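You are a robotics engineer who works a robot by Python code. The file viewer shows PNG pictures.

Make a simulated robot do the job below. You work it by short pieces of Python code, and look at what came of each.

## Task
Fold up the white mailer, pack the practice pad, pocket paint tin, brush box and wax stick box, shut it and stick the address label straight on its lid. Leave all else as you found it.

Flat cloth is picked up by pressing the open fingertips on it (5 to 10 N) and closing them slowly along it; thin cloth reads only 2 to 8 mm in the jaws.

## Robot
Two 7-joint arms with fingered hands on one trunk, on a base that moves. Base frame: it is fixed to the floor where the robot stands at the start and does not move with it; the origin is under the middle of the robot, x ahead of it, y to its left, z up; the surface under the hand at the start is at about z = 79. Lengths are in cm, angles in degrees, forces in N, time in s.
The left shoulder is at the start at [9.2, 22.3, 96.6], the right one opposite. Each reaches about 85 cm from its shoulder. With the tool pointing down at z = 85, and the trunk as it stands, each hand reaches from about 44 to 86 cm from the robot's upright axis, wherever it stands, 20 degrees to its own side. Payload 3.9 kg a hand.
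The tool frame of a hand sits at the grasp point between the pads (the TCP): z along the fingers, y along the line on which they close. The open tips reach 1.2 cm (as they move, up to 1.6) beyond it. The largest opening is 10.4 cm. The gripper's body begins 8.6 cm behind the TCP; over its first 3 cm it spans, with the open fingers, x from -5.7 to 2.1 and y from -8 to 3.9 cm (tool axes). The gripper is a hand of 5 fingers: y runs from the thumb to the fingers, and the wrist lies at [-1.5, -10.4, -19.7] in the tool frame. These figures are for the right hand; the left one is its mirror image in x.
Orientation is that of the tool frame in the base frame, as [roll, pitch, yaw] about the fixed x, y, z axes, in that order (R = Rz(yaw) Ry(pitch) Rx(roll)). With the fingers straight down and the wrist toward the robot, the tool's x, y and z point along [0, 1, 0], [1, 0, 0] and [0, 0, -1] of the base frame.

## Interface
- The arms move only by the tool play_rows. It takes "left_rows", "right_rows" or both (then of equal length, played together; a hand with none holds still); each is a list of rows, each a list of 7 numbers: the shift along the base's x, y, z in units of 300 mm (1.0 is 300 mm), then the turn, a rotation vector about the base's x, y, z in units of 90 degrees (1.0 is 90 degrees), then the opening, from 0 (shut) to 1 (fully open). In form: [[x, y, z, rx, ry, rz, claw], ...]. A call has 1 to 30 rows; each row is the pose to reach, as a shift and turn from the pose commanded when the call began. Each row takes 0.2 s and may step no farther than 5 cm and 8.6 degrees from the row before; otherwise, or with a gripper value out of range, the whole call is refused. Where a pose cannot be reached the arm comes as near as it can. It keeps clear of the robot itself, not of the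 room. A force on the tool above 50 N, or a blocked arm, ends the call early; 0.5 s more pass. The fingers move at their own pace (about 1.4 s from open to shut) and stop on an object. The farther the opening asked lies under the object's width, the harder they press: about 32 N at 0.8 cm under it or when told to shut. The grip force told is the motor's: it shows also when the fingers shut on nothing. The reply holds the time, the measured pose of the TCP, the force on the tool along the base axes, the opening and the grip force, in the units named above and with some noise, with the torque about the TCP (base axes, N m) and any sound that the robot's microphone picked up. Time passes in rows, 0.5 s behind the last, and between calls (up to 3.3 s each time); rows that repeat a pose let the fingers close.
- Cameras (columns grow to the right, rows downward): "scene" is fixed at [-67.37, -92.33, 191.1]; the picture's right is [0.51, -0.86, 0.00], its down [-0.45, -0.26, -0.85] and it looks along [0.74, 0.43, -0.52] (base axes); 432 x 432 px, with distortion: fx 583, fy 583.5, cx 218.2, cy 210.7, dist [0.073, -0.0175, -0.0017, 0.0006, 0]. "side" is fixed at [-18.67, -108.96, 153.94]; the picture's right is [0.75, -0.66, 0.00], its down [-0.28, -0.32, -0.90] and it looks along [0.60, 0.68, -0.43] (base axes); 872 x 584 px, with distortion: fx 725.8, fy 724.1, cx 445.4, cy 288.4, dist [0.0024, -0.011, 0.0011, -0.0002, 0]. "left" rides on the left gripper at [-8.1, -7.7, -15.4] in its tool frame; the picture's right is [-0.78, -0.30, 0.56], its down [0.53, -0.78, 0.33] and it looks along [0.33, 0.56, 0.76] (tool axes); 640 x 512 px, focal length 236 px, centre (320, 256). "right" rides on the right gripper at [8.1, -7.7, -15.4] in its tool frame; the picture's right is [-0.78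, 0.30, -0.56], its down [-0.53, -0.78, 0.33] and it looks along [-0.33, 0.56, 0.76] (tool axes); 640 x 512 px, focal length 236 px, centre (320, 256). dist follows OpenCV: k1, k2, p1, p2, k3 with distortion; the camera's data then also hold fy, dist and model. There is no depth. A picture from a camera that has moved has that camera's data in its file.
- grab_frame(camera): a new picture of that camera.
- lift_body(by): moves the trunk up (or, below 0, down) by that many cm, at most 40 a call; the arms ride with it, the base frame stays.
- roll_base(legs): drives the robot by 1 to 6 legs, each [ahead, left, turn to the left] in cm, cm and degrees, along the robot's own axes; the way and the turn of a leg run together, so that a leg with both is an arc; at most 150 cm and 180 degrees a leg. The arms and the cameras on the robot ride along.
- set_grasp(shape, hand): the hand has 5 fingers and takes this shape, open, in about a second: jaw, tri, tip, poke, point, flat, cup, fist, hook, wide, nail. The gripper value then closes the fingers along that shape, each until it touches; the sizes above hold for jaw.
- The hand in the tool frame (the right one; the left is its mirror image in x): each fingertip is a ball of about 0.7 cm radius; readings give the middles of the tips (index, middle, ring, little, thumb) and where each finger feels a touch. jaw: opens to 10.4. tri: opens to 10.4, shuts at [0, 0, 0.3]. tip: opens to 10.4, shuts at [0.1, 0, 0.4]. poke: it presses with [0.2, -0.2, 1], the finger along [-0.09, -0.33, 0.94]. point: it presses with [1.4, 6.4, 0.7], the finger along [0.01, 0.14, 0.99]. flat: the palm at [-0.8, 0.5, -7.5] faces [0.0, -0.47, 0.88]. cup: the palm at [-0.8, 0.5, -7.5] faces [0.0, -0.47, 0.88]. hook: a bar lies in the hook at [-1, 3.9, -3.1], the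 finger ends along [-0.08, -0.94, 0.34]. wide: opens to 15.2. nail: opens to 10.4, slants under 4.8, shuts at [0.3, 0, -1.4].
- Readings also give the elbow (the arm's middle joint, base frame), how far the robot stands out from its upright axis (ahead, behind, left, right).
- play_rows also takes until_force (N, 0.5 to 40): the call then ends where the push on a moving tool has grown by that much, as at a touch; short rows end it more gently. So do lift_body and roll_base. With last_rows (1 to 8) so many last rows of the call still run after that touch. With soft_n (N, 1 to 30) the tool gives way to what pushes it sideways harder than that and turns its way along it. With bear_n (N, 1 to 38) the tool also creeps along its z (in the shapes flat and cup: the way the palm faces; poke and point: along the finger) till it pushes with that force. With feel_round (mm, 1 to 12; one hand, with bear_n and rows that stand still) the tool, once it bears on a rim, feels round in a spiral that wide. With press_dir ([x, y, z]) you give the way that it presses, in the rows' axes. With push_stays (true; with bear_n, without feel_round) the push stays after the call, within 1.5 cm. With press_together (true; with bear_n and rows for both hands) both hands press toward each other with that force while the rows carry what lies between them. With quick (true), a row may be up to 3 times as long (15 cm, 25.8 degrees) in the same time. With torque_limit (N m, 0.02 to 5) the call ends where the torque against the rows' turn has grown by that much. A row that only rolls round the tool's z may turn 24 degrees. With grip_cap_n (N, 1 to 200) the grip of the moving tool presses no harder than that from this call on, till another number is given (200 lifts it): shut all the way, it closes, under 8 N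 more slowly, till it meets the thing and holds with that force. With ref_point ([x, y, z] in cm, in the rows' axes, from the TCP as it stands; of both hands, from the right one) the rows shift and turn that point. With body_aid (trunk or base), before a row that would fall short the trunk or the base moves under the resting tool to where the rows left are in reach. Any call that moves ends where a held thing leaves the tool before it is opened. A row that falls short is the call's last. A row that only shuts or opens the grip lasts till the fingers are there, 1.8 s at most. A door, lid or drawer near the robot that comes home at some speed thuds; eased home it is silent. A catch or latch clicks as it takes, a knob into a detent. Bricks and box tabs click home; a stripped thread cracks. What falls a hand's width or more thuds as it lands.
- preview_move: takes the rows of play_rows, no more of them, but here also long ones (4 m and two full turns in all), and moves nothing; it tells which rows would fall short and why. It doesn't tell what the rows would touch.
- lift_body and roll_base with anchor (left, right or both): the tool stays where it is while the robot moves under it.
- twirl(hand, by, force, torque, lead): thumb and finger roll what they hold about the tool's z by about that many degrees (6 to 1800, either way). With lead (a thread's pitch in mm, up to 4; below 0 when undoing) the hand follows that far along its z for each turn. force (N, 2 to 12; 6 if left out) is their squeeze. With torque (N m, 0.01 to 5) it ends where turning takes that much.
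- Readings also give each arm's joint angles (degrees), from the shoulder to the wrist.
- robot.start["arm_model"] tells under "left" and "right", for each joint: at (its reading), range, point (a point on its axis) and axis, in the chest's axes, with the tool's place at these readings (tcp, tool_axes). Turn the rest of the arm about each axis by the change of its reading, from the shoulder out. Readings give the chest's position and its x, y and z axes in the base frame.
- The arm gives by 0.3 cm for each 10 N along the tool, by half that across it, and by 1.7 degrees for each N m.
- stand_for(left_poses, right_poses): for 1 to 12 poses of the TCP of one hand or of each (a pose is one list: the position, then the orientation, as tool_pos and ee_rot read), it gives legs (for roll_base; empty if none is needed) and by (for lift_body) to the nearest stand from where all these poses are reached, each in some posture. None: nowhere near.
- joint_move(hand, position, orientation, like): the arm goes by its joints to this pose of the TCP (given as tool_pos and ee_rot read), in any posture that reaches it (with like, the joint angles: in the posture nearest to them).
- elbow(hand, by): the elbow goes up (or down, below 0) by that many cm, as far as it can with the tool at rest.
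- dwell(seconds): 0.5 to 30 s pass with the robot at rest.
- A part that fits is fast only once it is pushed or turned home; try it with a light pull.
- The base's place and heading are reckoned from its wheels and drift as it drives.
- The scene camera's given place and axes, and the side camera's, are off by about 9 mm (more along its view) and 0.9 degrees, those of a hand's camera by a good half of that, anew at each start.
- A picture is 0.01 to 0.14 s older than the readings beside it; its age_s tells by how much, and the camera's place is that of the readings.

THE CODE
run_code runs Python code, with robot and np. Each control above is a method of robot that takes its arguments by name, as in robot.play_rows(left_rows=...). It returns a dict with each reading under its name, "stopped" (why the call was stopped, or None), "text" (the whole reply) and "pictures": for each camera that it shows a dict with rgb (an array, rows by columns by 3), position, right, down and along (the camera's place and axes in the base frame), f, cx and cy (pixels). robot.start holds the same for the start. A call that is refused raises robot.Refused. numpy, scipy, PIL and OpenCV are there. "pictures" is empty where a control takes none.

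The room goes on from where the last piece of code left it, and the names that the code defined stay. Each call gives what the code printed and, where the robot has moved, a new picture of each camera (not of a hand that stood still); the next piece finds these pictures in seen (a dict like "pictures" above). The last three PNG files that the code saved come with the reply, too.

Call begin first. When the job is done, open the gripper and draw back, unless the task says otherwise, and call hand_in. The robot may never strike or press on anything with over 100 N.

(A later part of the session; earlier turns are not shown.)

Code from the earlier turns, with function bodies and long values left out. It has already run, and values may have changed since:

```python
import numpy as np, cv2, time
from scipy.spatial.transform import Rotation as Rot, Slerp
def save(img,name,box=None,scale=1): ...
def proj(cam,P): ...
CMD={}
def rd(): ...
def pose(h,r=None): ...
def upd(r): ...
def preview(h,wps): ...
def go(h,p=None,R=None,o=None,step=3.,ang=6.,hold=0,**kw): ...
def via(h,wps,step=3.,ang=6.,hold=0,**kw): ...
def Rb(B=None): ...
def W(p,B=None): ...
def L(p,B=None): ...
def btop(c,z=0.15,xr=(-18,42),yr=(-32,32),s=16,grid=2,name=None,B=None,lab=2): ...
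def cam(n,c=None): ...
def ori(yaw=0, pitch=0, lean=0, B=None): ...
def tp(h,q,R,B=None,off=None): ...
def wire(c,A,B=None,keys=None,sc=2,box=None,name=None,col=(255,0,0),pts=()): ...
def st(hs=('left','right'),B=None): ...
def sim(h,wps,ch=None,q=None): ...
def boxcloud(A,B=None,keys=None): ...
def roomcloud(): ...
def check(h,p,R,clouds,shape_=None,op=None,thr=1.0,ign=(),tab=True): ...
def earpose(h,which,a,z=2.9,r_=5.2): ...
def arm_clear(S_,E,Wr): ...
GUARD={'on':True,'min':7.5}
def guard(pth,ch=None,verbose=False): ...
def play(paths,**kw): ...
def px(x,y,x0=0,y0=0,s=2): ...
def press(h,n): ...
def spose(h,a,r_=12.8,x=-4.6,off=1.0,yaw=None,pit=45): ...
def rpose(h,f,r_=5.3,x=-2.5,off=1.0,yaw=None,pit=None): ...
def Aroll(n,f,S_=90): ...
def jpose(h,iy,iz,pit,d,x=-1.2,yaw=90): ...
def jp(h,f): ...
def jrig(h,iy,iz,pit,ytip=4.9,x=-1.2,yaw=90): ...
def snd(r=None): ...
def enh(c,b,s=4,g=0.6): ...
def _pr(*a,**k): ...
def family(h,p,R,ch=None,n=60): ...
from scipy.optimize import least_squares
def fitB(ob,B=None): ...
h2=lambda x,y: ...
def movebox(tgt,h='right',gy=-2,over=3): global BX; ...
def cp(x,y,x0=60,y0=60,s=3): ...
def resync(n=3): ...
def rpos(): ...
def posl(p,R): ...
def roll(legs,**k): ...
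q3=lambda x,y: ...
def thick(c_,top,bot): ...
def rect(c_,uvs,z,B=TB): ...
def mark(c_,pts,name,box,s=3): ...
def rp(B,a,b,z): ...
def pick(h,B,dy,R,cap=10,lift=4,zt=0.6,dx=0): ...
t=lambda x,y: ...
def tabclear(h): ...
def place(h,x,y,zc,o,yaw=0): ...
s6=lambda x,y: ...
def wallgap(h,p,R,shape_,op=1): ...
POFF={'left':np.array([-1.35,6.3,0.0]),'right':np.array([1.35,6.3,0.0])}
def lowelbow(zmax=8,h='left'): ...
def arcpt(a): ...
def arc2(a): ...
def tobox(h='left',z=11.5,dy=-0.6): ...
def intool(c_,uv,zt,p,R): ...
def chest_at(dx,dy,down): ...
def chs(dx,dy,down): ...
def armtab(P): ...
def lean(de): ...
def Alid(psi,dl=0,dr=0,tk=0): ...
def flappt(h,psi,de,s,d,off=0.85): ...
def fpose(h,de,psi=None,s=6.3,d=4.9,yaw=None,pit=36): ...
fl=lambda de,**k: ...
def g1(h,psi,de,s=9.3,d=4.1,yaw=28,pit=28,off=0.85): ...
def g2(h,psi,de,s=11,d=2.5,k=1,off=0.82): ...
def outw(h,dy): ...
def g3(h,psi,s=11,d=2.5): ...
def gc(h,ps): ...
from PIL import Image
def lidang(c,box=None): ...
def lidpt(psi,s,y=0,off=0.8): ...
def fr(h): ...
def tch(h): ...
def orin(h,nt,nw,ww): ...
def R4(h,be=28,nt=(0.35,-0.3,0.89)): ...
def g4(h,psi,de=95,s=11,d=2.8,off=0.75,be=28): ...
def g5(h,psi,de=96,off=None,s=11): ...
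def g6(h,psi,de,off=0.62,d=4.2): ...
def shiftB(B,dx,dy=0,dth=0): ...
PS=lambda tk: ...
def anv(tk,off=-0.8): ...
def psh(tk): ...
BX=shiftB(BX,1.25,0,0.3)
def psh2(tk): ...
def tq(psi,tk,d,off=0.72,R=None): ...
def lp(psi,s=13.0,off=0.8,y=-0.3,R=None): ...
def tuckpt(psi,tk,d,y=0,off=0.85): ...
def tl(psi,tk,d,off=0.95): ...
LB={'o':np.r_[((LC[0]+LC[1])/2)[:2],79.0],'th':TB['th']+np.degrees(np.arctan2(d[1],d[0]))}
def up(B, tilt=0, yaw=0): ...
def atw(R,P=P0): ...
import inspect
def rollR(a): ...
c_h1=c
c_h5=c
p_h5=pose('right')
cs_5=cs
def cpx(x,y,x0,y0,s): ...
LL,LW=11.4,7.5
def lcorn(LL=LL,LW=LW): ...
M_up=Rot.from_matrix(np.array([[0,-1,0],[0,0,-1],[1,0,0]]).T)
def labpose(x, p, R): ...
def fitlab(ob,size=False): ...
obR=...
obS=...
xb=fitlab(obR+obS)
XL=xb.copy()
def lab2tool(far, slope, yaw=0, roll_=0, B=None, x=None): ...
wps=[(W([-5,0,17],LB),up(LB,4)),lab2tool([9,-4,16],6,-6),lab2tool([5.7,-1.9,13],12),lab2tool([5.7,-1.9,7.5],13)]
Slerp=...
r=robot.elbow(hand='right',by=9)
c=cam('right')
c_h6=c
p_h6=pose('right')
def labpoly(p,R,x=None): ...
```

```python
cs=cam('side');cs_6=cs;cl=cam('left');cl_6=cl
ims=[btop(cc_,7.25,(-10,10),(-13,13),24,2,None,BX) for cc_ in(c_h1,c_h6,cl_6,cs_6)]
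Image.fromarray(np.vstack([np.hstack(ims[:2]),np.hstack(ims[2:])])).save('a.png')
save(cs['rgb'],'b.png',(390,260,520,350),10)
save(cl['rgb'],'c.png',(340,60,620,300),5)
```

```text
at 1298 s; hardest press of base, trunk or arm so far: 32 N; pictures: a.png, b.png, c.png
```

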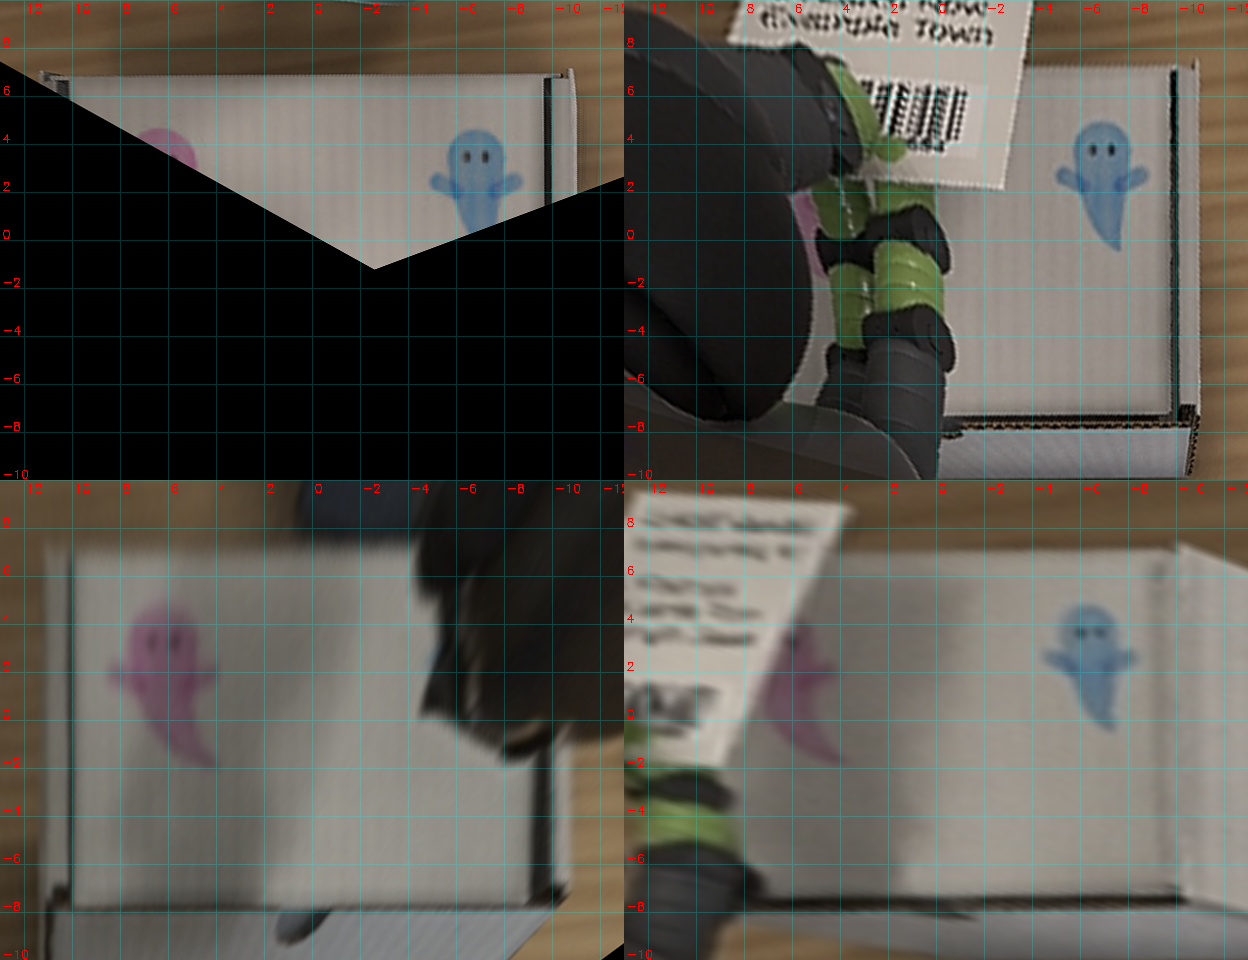

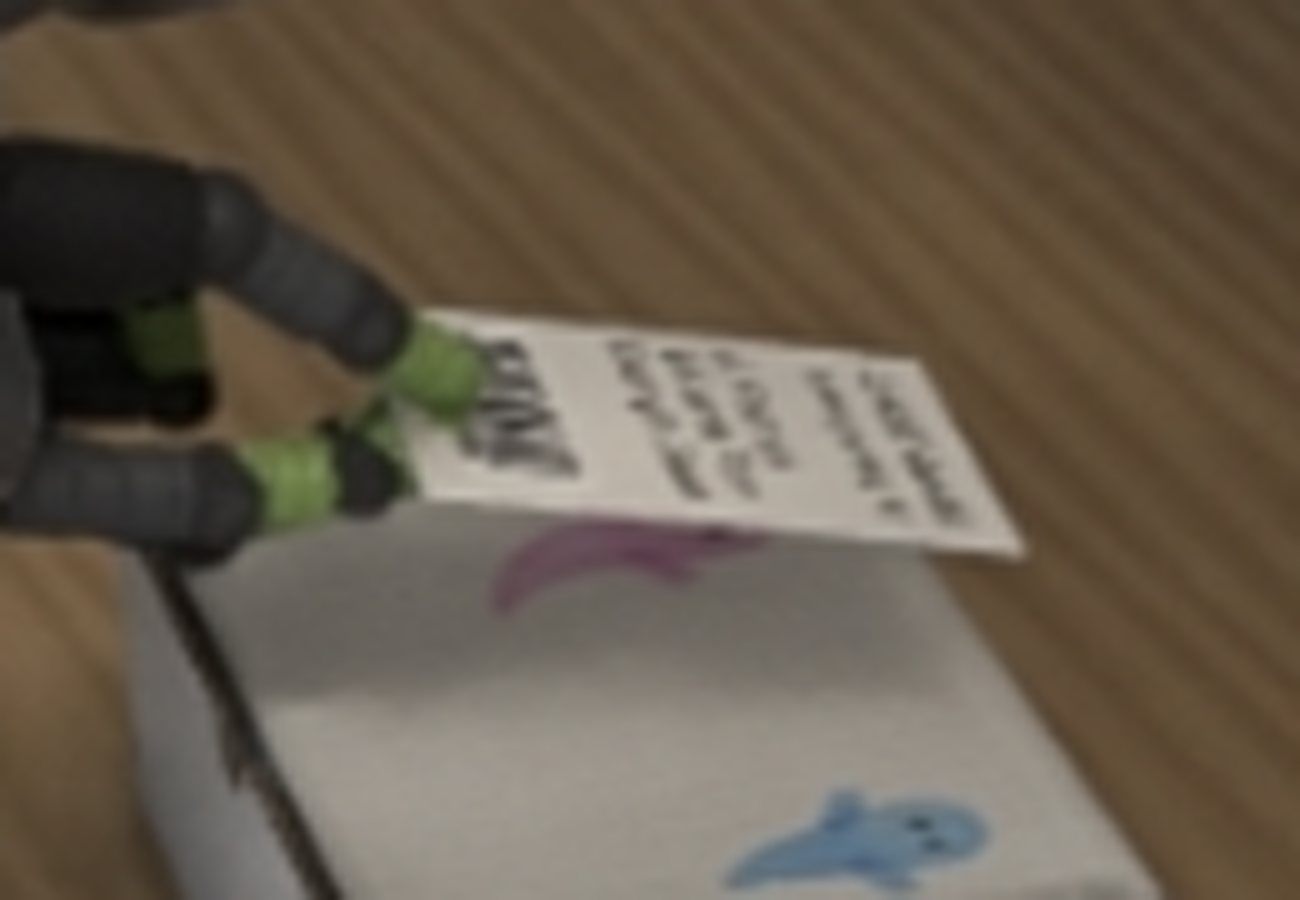

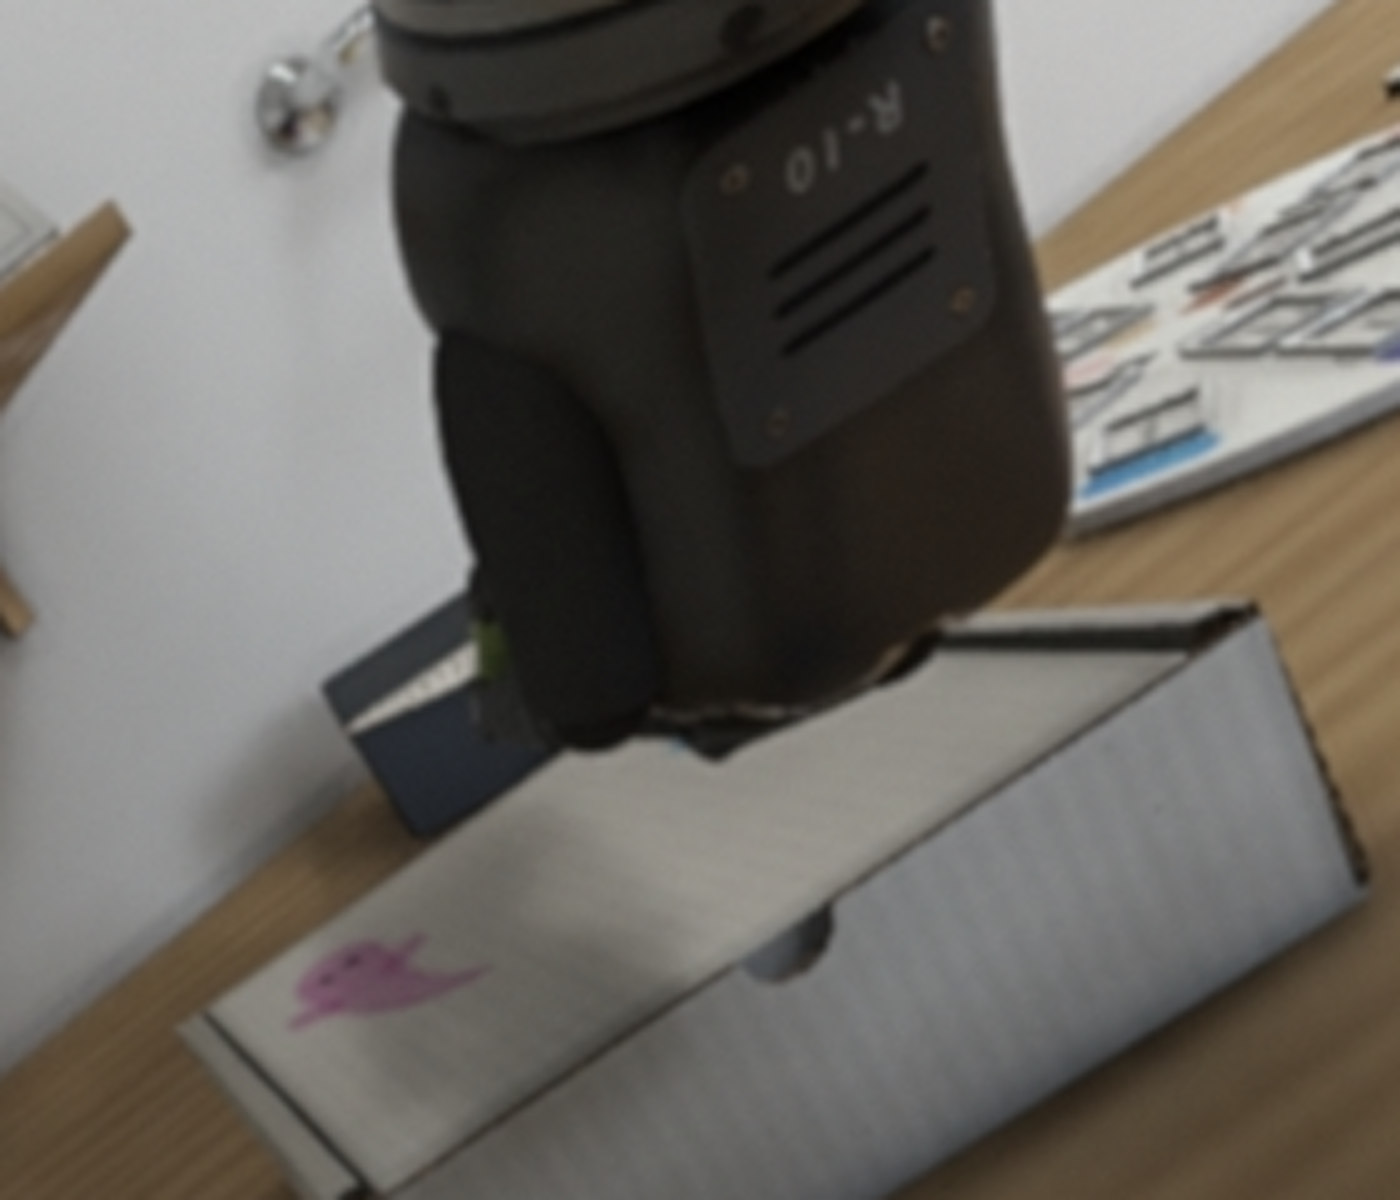

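```python
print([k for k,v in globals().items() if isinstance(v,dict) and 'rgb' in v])
acc=np.mean([cam('side')['rgb'].astype(float) for i in range(6)],0).astype(np.uint8)
src=np.float32([[523,24],[652,46.5],[567,203],[462.5,149]])
H=cv2.getPerspectiveTransform(src,np.float32([[20,20],[1280,20],[1280,900],[20,900]]))
Image.fromarray(cv2.warpPerspective(acc,H,(1300,920),flags=cv2.INTER_CUBIC)).save('a.png')
accl=np.mean([cam('left')['rgb'].astype(float) for i in range(6)],0).astype(np.uint8)
save(accl,'b.png',(110,20,380,260),5)
```

```text
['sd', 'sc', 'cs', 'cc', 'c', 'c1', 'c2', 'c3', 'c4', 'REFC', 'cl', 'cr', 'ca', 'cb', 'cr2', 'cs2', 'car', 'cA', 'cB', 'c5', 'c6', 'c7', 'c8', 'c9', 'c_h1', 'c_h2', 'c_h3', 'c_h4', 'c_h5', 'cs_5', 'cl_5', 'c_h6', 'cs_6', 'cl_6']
at 1298 s; hardest press of base, trunk or arm so far: 32 N; pictures: a.png, b.png
```

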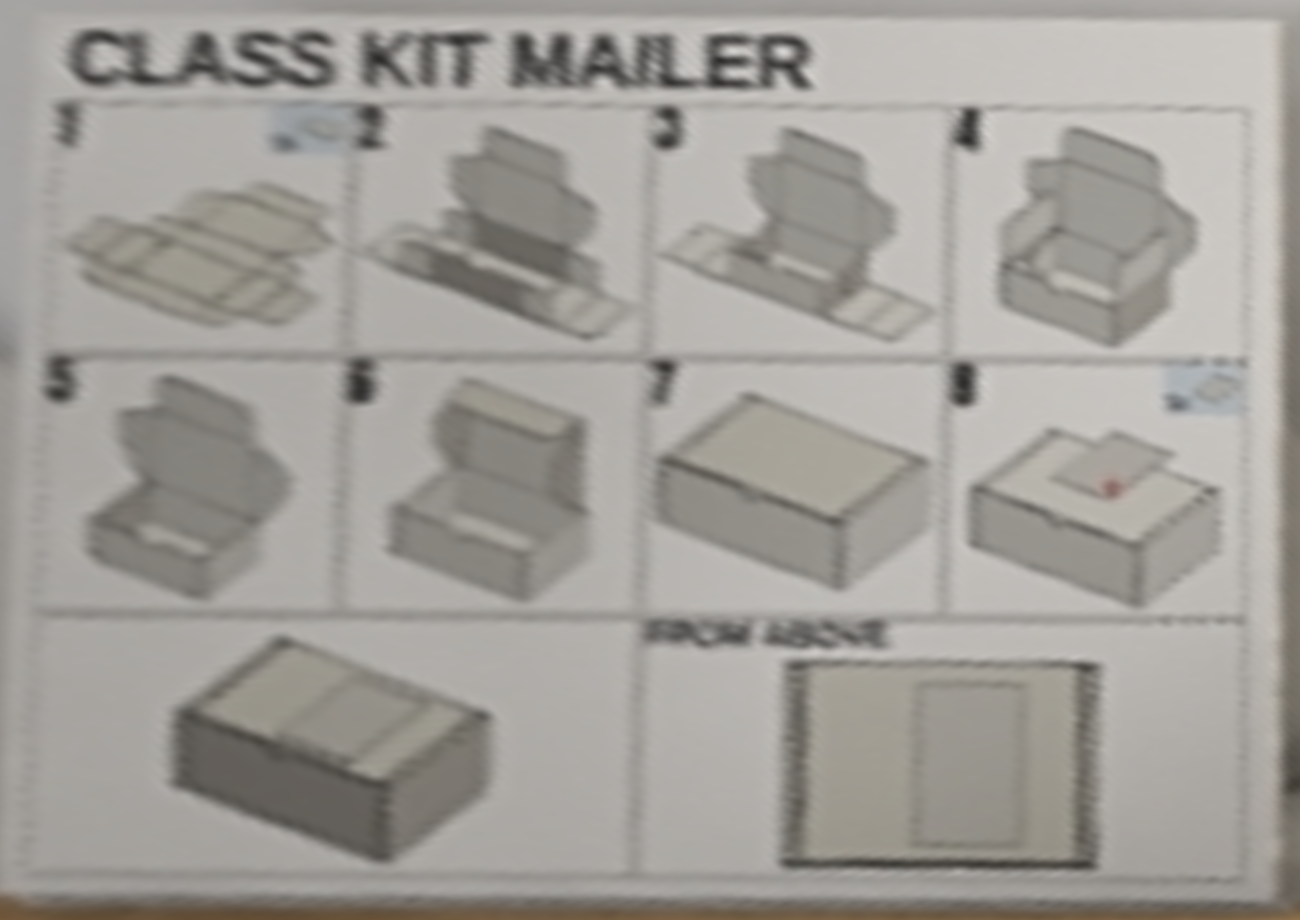

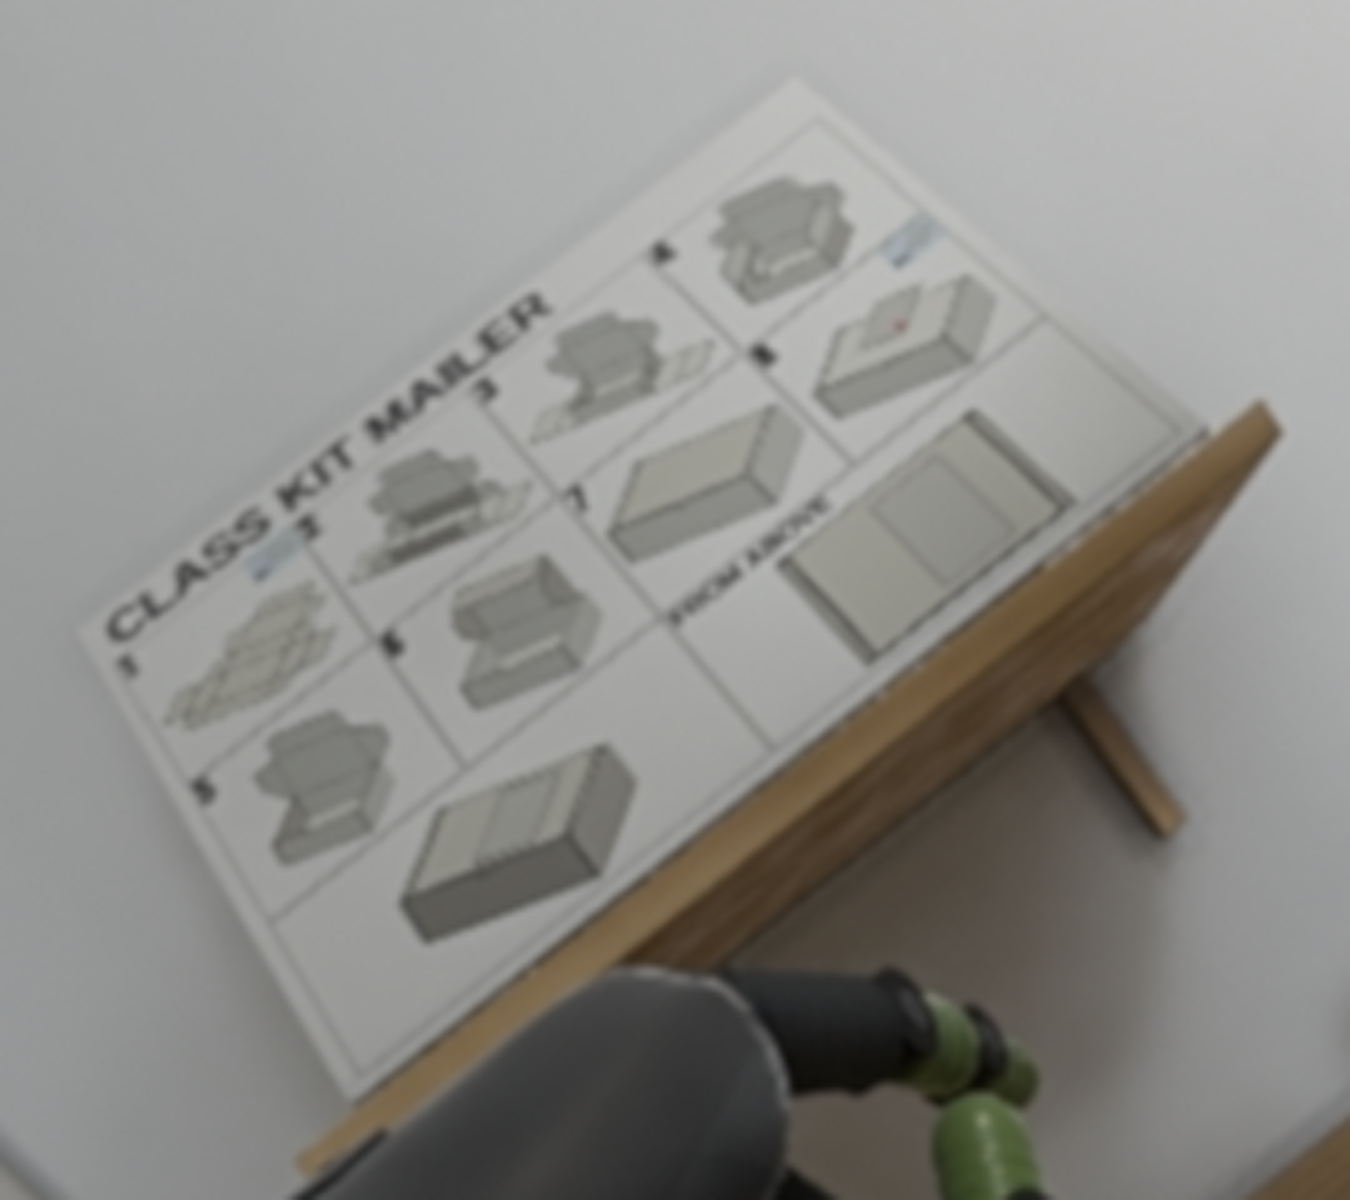

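```python
obR=[(c_h6,p_h6,cpx(597,177,210,250,8),'nr',1),(c_h6,p_h6,cpx(157,509,210,250,8),'fr',1),(c_h6,p_h6,cpx(657,750,210,250,8),'fl',1)]
obS=[(cs_6,p_h6,cpx(422,497,390,260,10),'nr',.5),(cs_6,p_h6,cpx(1027,557,390,260,10),'fr',.5),(cs_6,p_h6,cpx(917,360,390,260,10),'fl',.5)]
xa=fitlab(obR);xb=fitlab(obR+obS);xd=fitlab(obS)
XL=xa.copy()
p,R=lab2tool([5.6,-1.8,8.9],12);print(L(p,BX))
go('right',p,R,step=0.8,ang=1.5,hold=3)
st(['right'],BX);print(rd()['right_fingertips'])
c=cam('right');c_h7=c;p_h7=pose('right');cs_7=cam('side')
mark(c,[labpoly(*p_h7)],'b.png',(210,250,360,370),8)
mark(cs_7,[labpoly(*p_h7)],'a.png',(390,280,520,370),10)
```

```text
[-1.13 -0.2   0.07 -0.65 -5.57 -0.69] [ 0.  -0.1  0.3  0.2 -0.3 -0.2 -0.2]
[-1.02 -0.18  0.05 -0.33 -5.59 -0.7 ] [-0.1  0.   0.4  0.1 -0.6 -0.  -0.1 -0.2 -0.5 -0.2 -0.4  0.1  0.2]
[-0.94 -0.28  0.06  0.41 -5.93 -1.01] [ 0.1  0.  -0.2 -0.1  0.1  0.  -0. ]
[-4.5  -1.58 10.87]
right tcp [-4.37 -1.71 10.84] idx [-4.11 -2.6  10.3 ] thb [-3.87 -1.8  11.46] F [-0.1 -0.1  0. ] w 0.02 g 5.4 elb [-14. -39.  40.] q [ 111    0 -113  103   66  -78  -61] touch: [[0.93, -0.02, 0.44], [-0.89, -0.19, 0.33], -, -, [0.11, -0.14, 0.41]]
[[0.9, 0.42, 0.4], [-0.93, 0.58, 0.42], [-2.49, -0.38, -6.53], [-3.69, -0.62, -6.96], [0.08, -0.74, 0.28]]
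at 1300 s; hardest press of base, trunk or arm so far: 32 N; pictures: scene, right, side, b.png, a.png
```

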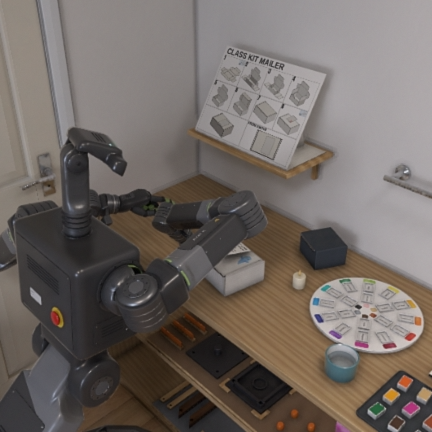

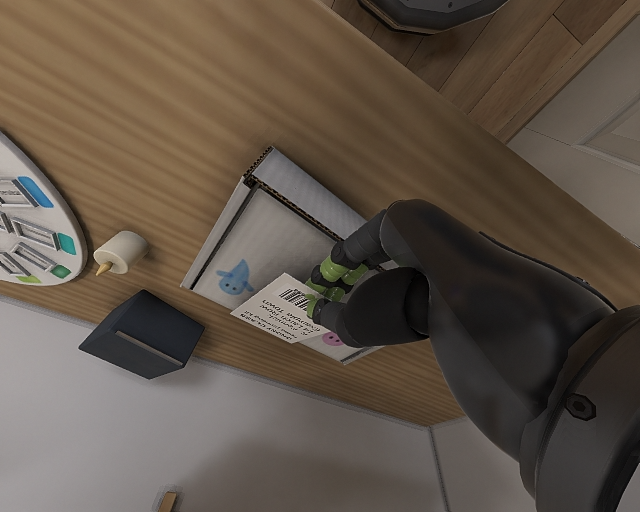

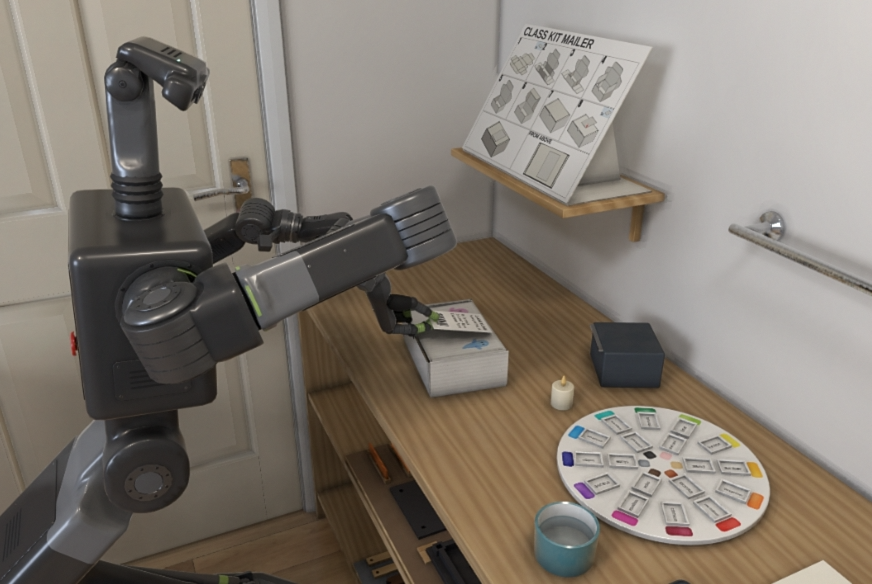

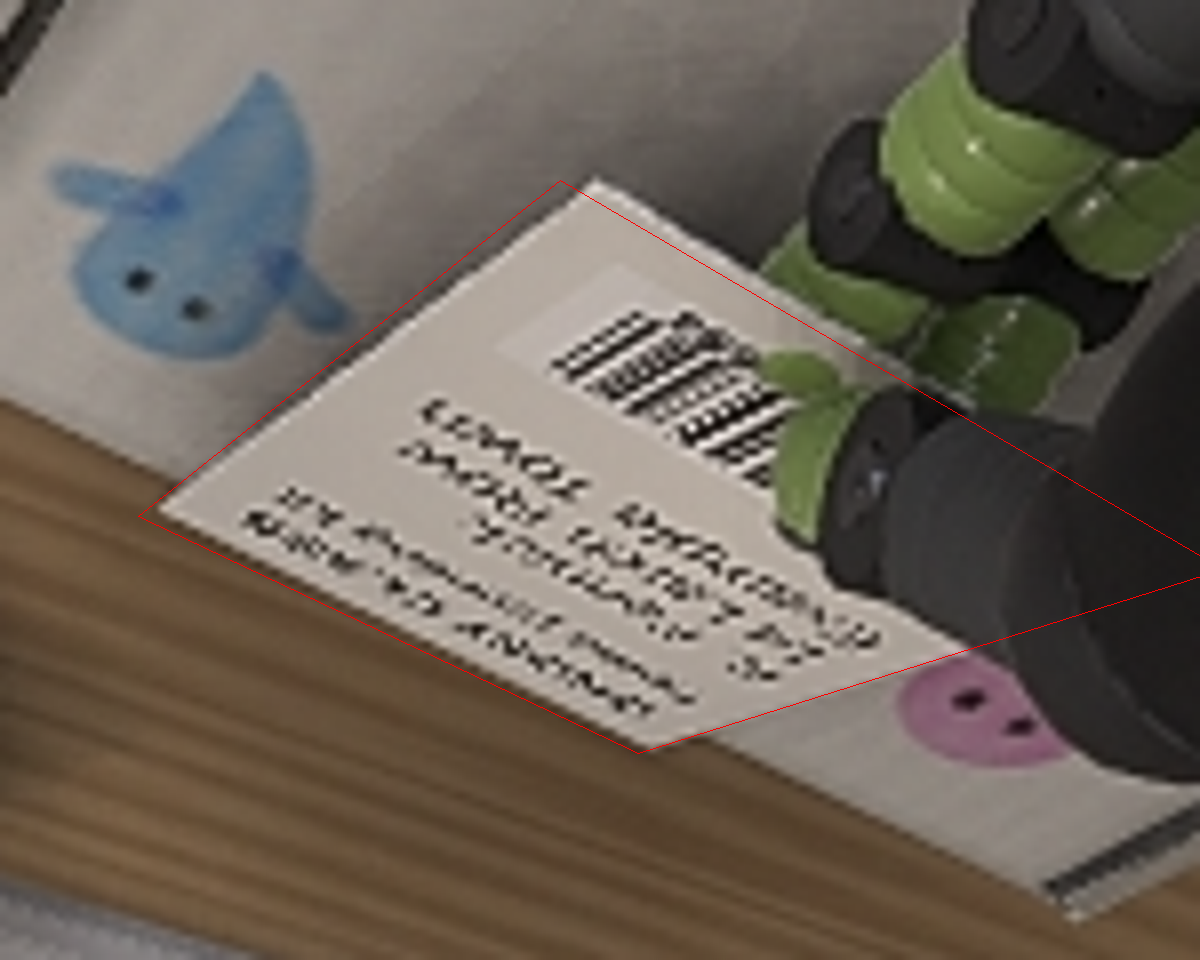

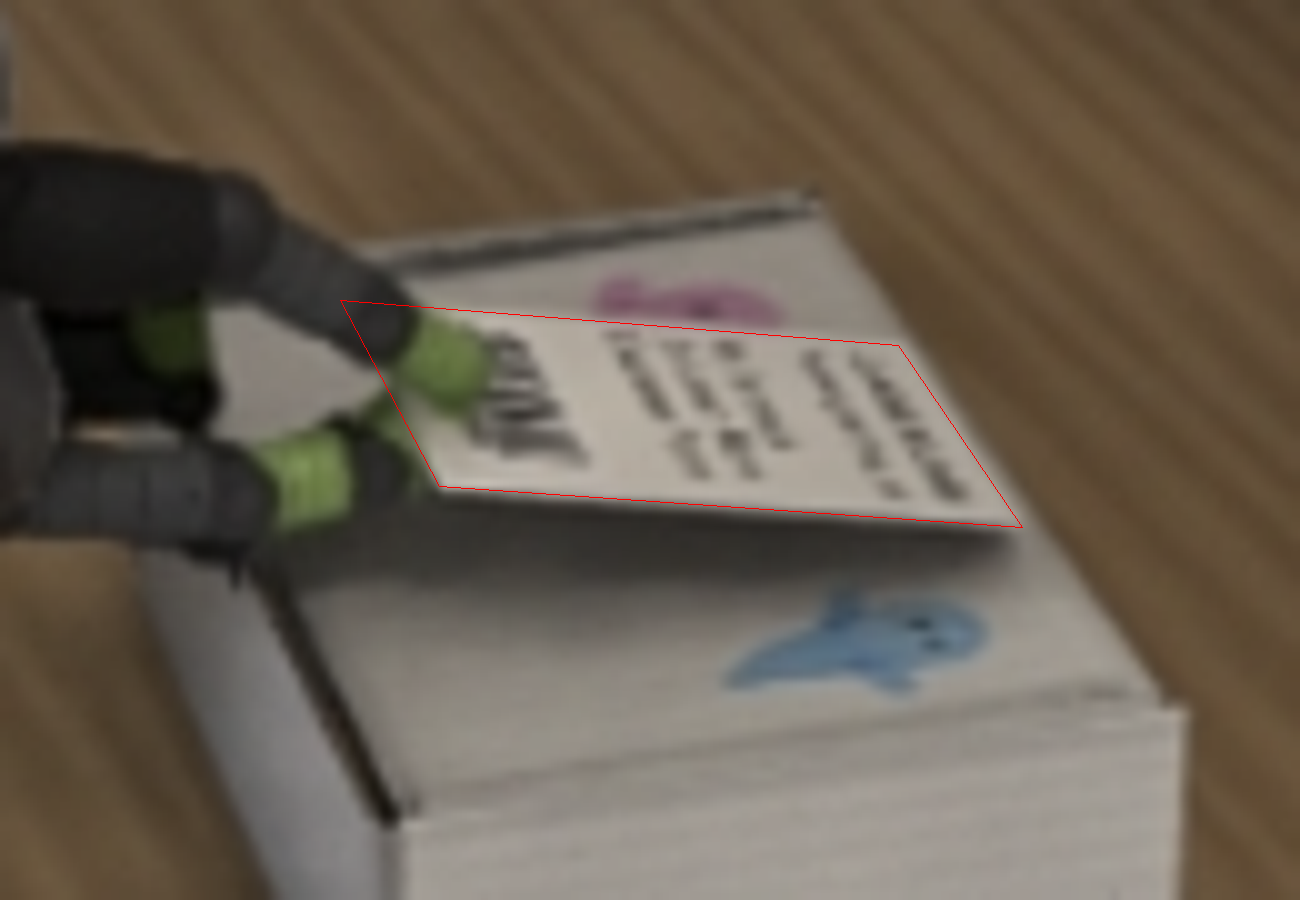

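```python
RLp=ori(-75,15,0,BX)
def ltip(q,R=None):
    R=RLp if R is None else R
    t=tp('left',q,R,BX);return (t[0] if isinstance(t,tuple) else t),R
Rm1=ori(-45,28,0,BX)
lw=[ltip([0,9,19],Rm1),ltip([4.5,3,17]),ltip([4.5,-1.0,13.5])]
sim('left',lw);preview('left',lw)
```

```text
left [ 48.  53. -30. 104.  93. -52. -27.] err 0.0 elb [-31.  30.  18.] wr [-7. 16. 28.]
  left [ 74.  28. -44.  62. 100. -84. -59.] err 0.03 elb [-18.  18.  22.] wr [ 9. 10. 32.]
  left [ 71.  26. -46.  65.  98. -79. -57.] err 0.01 elb [-18.  17.  20.] wr [ 9.  6. 28.]
every row is in reach
left fingertips at the last pose, as now bent (base frame): [[67.0, -22.7, 92.2], [71.0, -15.1, 95.9], [72.5, -15.1, 96.4], [73.7, -15.1, 96.7], [67.4, -18.8, 94.0]]
at 1300 s; hardest press of base, trunk or arm so far: 32 N; pictures: scene, side
```

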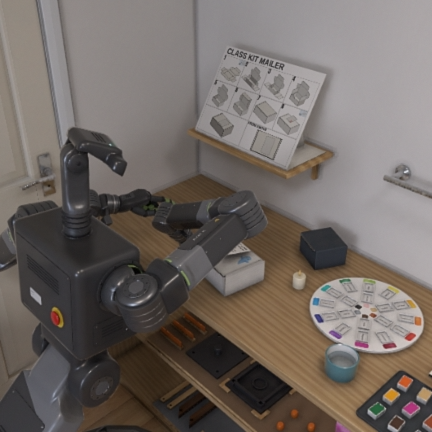

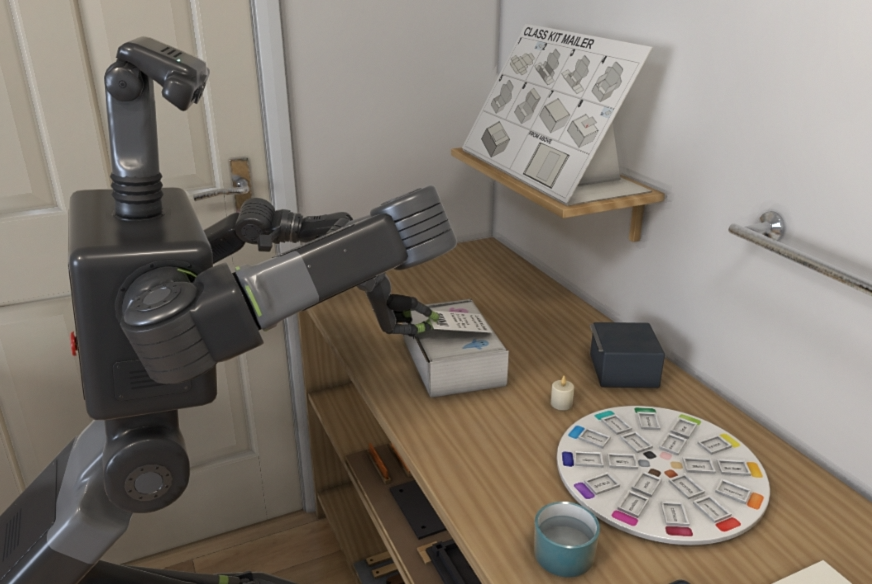

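```python
via('left',lw,step=2,ang=4,hold=3)
st(B=BX);print(rd()['right_fingertips'])
cl=cam('left');cl_8=cl;c_h8=cam('right');p_h8=pose('right')
mark(cl,[labpoly(*p_h8),[W(q,BX) for q in([7.15,9.8,7.4],[7.15,-9.8,7.4],[-7.15,-9.8,7.1],[-7.15,9.8,7.1])]],'a.png',(260,180,560,420),4)
```

```text
Traceback (most recent call last):
  File "code250", line 1, in <module>
    via('left',lw,step=2,ang=4,hold=3)
    ~~~^^^^^^^^^^^^^^^^^^^^^^^^^^^^^^^
  File "code62", line 22, in play
    if w[0]<GUARD['min']: raise RuntimeError('left arm could come within %.1f of door/handle at row %d'%w)
                          ^^^^^^^^^^^^^^^^^^^^^^^^^^^^^^^^^^^^^^^^^^^^^^^^^^^^^^^^^^^^^^^^^^^^^^^^^^^^^^^^
RuntimeError: left arm could come within 4.8 of door/handle at row 6
at 1300 s; hardest press of base, trunk or arm so far: 32 N; pictures: none, as the robot has not moved
```

```python
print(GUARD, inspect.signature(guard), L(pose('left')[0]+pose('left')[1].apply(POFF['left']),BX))
def dense(h,wps,n=4):
    p0,R0=CMD[h];out=[]
    for p,R in wps:
        sl=Slerp([0,1],Rot.concatenate([R0,R]))
        out+=[(p0+(p-p0)*t,sl(t)) for t in np.linspace(0,1,n+1)[1:]];p0,R0=p,R
    return out
lw=[ltip([2,10,17],ori(-15,38,0,BX)),ltip([9,7,16],ori(-30,30,0,BX)),ltip([8,2,15.5],ori(-55,20,0,BX)),ltip([4.5,-1.0,13.5])]
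d=dense('left',lw,3)
sim('left',d)
for p,R in d: print('cam',L(p+R.apply([-8.1,-7.7,-15.4]),BX).round(1),'tcp',L(p,BX).round(1))
p,R=pose('right');print('right wrist',L(p+R.apply([-1.5,-10.4,-19.7]),BX),'hand edge',L(p+R.apply([-5.8,0,-9]),BX))
```

```text
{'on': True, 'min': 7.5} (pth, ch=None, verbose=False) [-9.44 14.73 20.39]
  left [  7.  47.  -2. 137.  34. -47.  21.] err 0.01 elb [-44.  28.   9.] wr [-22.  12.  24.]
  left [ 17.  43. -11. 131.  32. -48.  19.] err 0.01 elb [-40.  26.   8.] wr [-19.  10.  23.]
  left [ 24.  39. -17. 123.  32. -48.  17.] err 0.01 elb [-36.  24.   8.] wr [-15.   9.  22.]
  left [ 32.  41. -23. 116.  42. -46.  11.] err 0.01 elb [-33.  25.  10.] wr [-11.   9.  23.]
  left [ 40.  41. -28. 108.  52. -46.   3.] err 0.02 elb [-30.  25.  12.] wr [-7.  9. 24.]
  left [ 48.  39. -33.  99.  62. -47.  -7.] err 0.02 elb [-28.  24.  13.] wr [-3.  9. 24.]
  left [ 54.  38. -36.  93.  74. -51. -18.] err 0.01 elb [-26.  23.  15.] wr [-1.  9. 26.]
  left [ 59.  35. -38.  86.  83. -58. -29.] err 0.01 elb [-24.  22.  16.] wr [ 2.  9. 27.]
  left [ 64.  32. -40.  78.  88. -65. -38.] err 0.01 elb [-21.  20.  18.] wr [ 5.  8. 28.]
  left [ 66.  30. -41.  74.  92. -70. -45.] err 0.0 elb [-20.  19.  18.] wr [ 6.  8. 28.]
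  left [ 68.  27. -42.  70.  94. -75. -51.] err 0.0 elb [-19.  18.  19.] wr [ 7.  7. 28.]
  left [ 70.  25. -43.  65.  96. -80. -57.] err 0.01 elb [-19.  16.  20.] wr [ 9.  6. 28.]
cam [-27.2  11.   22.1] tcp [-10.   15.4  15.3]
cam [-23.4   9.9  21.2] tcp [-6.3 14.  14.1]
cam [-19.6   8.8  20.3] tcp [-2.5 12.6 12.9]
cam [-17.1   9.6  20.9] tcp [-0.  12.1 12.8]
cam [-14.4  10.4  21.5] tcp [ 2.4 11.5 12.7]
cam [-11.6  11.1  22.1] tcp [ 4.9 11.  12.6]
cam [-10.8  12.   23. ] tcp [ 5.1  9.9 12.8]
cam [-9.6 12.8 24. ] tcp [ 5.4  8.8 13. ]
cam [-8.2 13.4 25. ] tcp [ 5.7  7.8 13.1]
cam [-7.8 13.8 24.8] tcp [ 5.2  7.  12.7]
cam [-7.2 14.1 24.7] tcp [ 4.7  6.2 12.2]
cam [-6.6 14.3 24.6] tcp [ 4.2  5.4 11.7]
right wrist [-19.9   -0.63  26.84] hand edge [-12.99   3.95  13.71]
at 1300 s; hardest press of base, trunk or arm so far: 32 N; pictures: none, as the robot has not moved
```

```python
lw=[ltip([2,11.5,17],ori(-15,38,0,BX)),ltip([9,7.5,16],ori(-30,30,0,BX)),ltip([8,2,15.5],ori(-55,20,0,BX)),ltip([4.5,-1.0,13.5])]
preview('left',lw)
via('left',lw,step=2,ang=4,hold=3,until_force=6)
st(B=BX);print(rd()['right_fingertips'])
cl=cam('left');cl_8=cl;c_h8=cam('right');p_h8=pose('right')
LIDP=[W(q,BX) for q in([7.15,9.8,7.4],[7.15,-9.8,7.4],[-7.15,-9.8,7.1],[-7.15,9.8,7.1])]
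mark(cl,[labpoly(*p_h8),LIDP],'a.png',(260,180,560,420),4)
```

```text
every row is in reach
left fingertips at the last pose, as now bent (base frame): [[67.0, -22.7, 92.2], [71.0, -15.1, 95.9], [72.5, -15.1, 96.4], [73.7, -15.1, 96.7], [67.4, -18.8, 94.0]]
left tcp [ 4.27  5.62 11.63] idx [ 4.5  -0.63 13.28] thb [ 3.15  3.   15.03] F [ 0.1 -0.1  0. ] w 0.0 g 0.0 elb [-19.  16.  19.] q [ 67  24 -38  67  93 -82 -56] 
right tcp [-4.33 -1.69 10.83] idx [-4.07 -2.58 10.29] thb [-3.83 -1.78 11.45] F [-0.   0.1 -0.1] w 0.02 g 5.2 elb [-15. -39.  40.] q [ 111    0 -113  103   66  -78  -61] touch: [[0.82, -0.04, 0.46], [-0.85, -0.06, 0.43], -, -, [0.14, -0.27, 0.47]]
[[0.9, 0.42, 0.4], [-0.91, 0.42, 0.37], [-2.49, -0.38, -6.53], [-3.69, -0.62, -6.96], [0.08, -0.74, 0.28]]
at 1312 s; hardest press of base, trunk or arm so far: 32 N; pictures: scene, left, side, a.png
```

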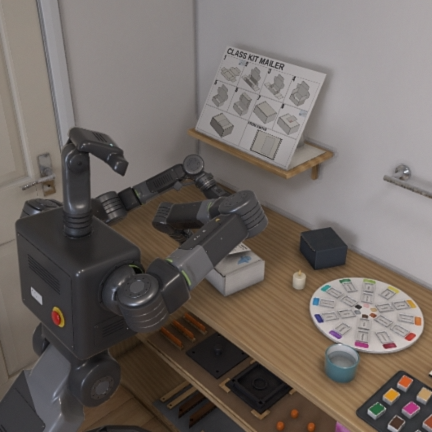

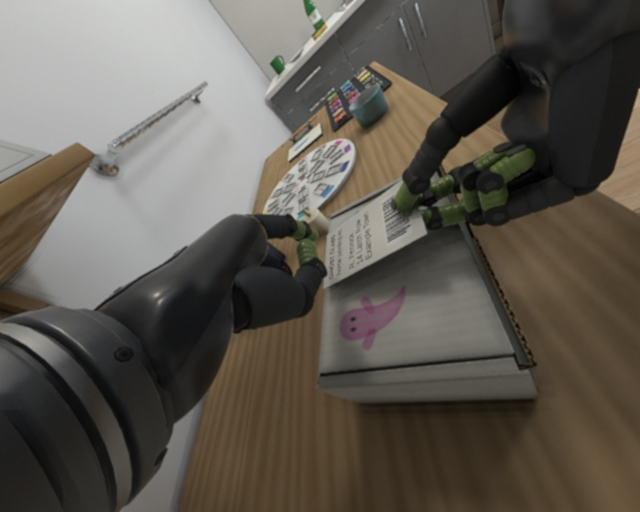

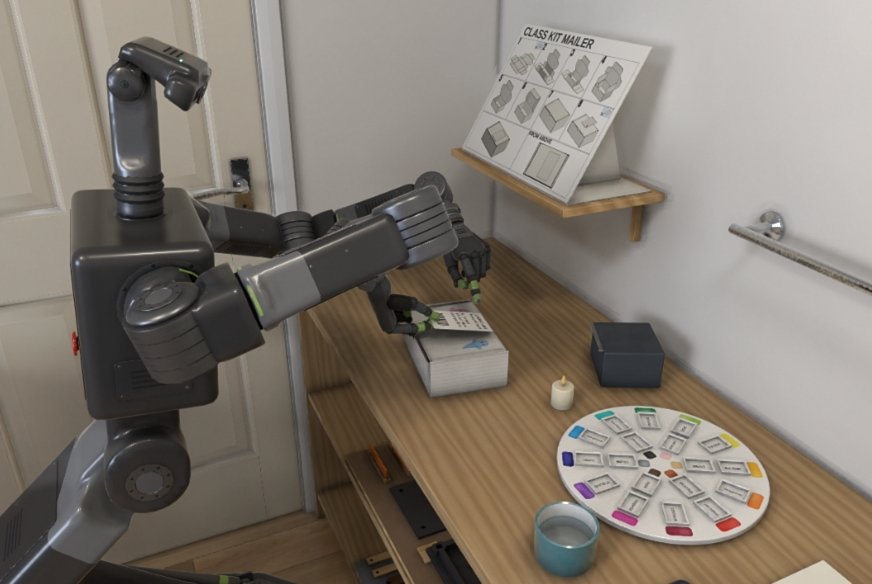

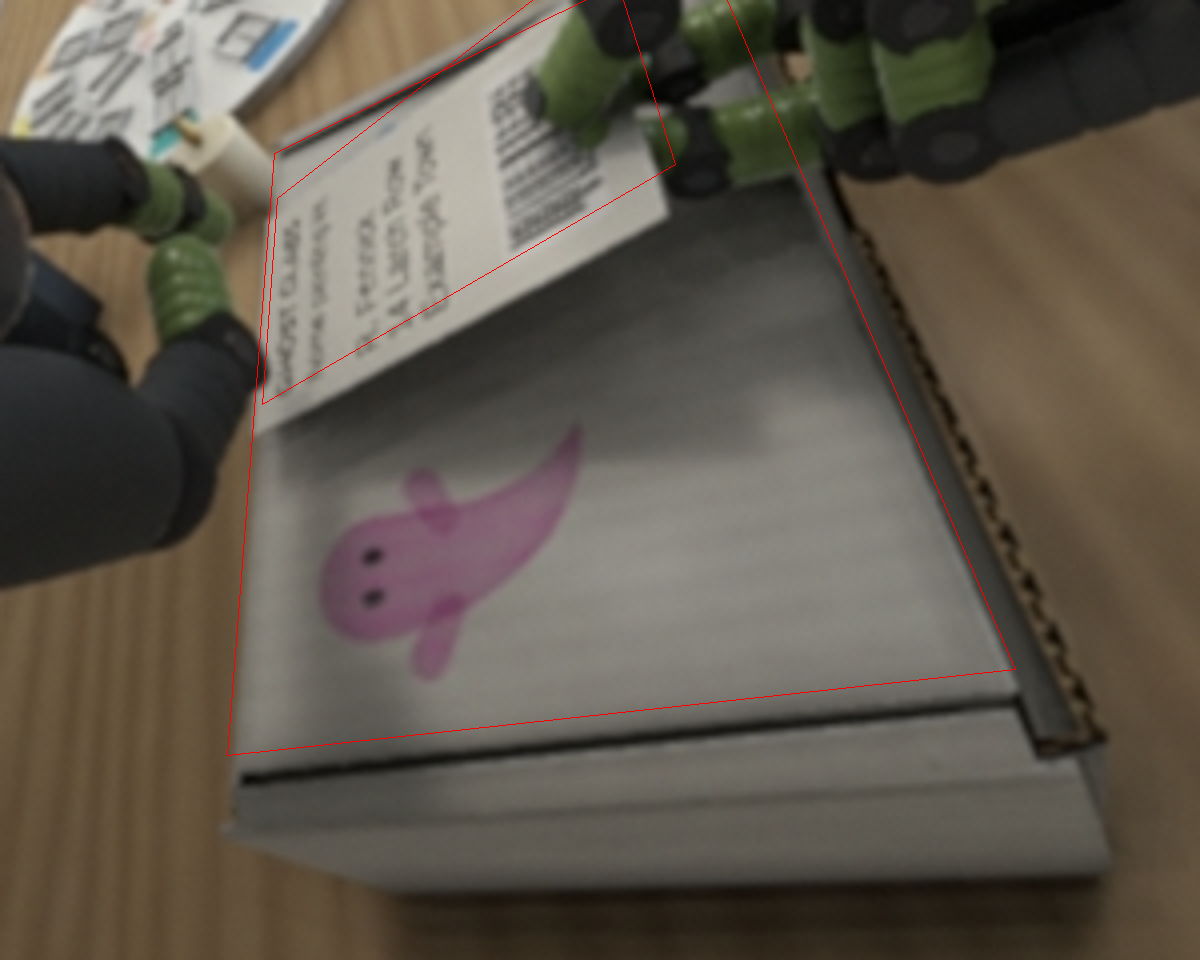

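```python
def camavg(n,k=5):
    cs_=[cam(n) for i in range(k)];c=dict(cs_[0]);c['rgb']=np.mean([x['rgb'].astype(float) for x in cs_],0).round().astype(np.uint8)
    print(n,'pos sd',np.std([x['position'] for x in cs_],0).round(3))
    for key in('position','right','down','along'): c[key]=np.mean([x[key] for x in cs_],0)
    return c
aR,aL,aS=camavg('right'),camavg('left'),camavg('side')
save(aR['rgb'],'a.png',(170,140,390,380),5)
save(aL['rgb'],'b.png',(300,160,550,410),5)
save(aS['rgb'],'c.png',(390,290,520,400),10)
print(aL.keys())
```

```text
right pos sd [0. 0. 0.]
left pos sd [0. 0. 0.]
side pos sd [0. 0. 0.]
dict_keys(['position', 'right', 'down', 'along', 'f', 'cx', 'cy', 'age_s', 'rgb'])
at 1312 s; hardest press of base, trunk or arm so far: 32 N; pictures: a.png, b.png, c.png
```

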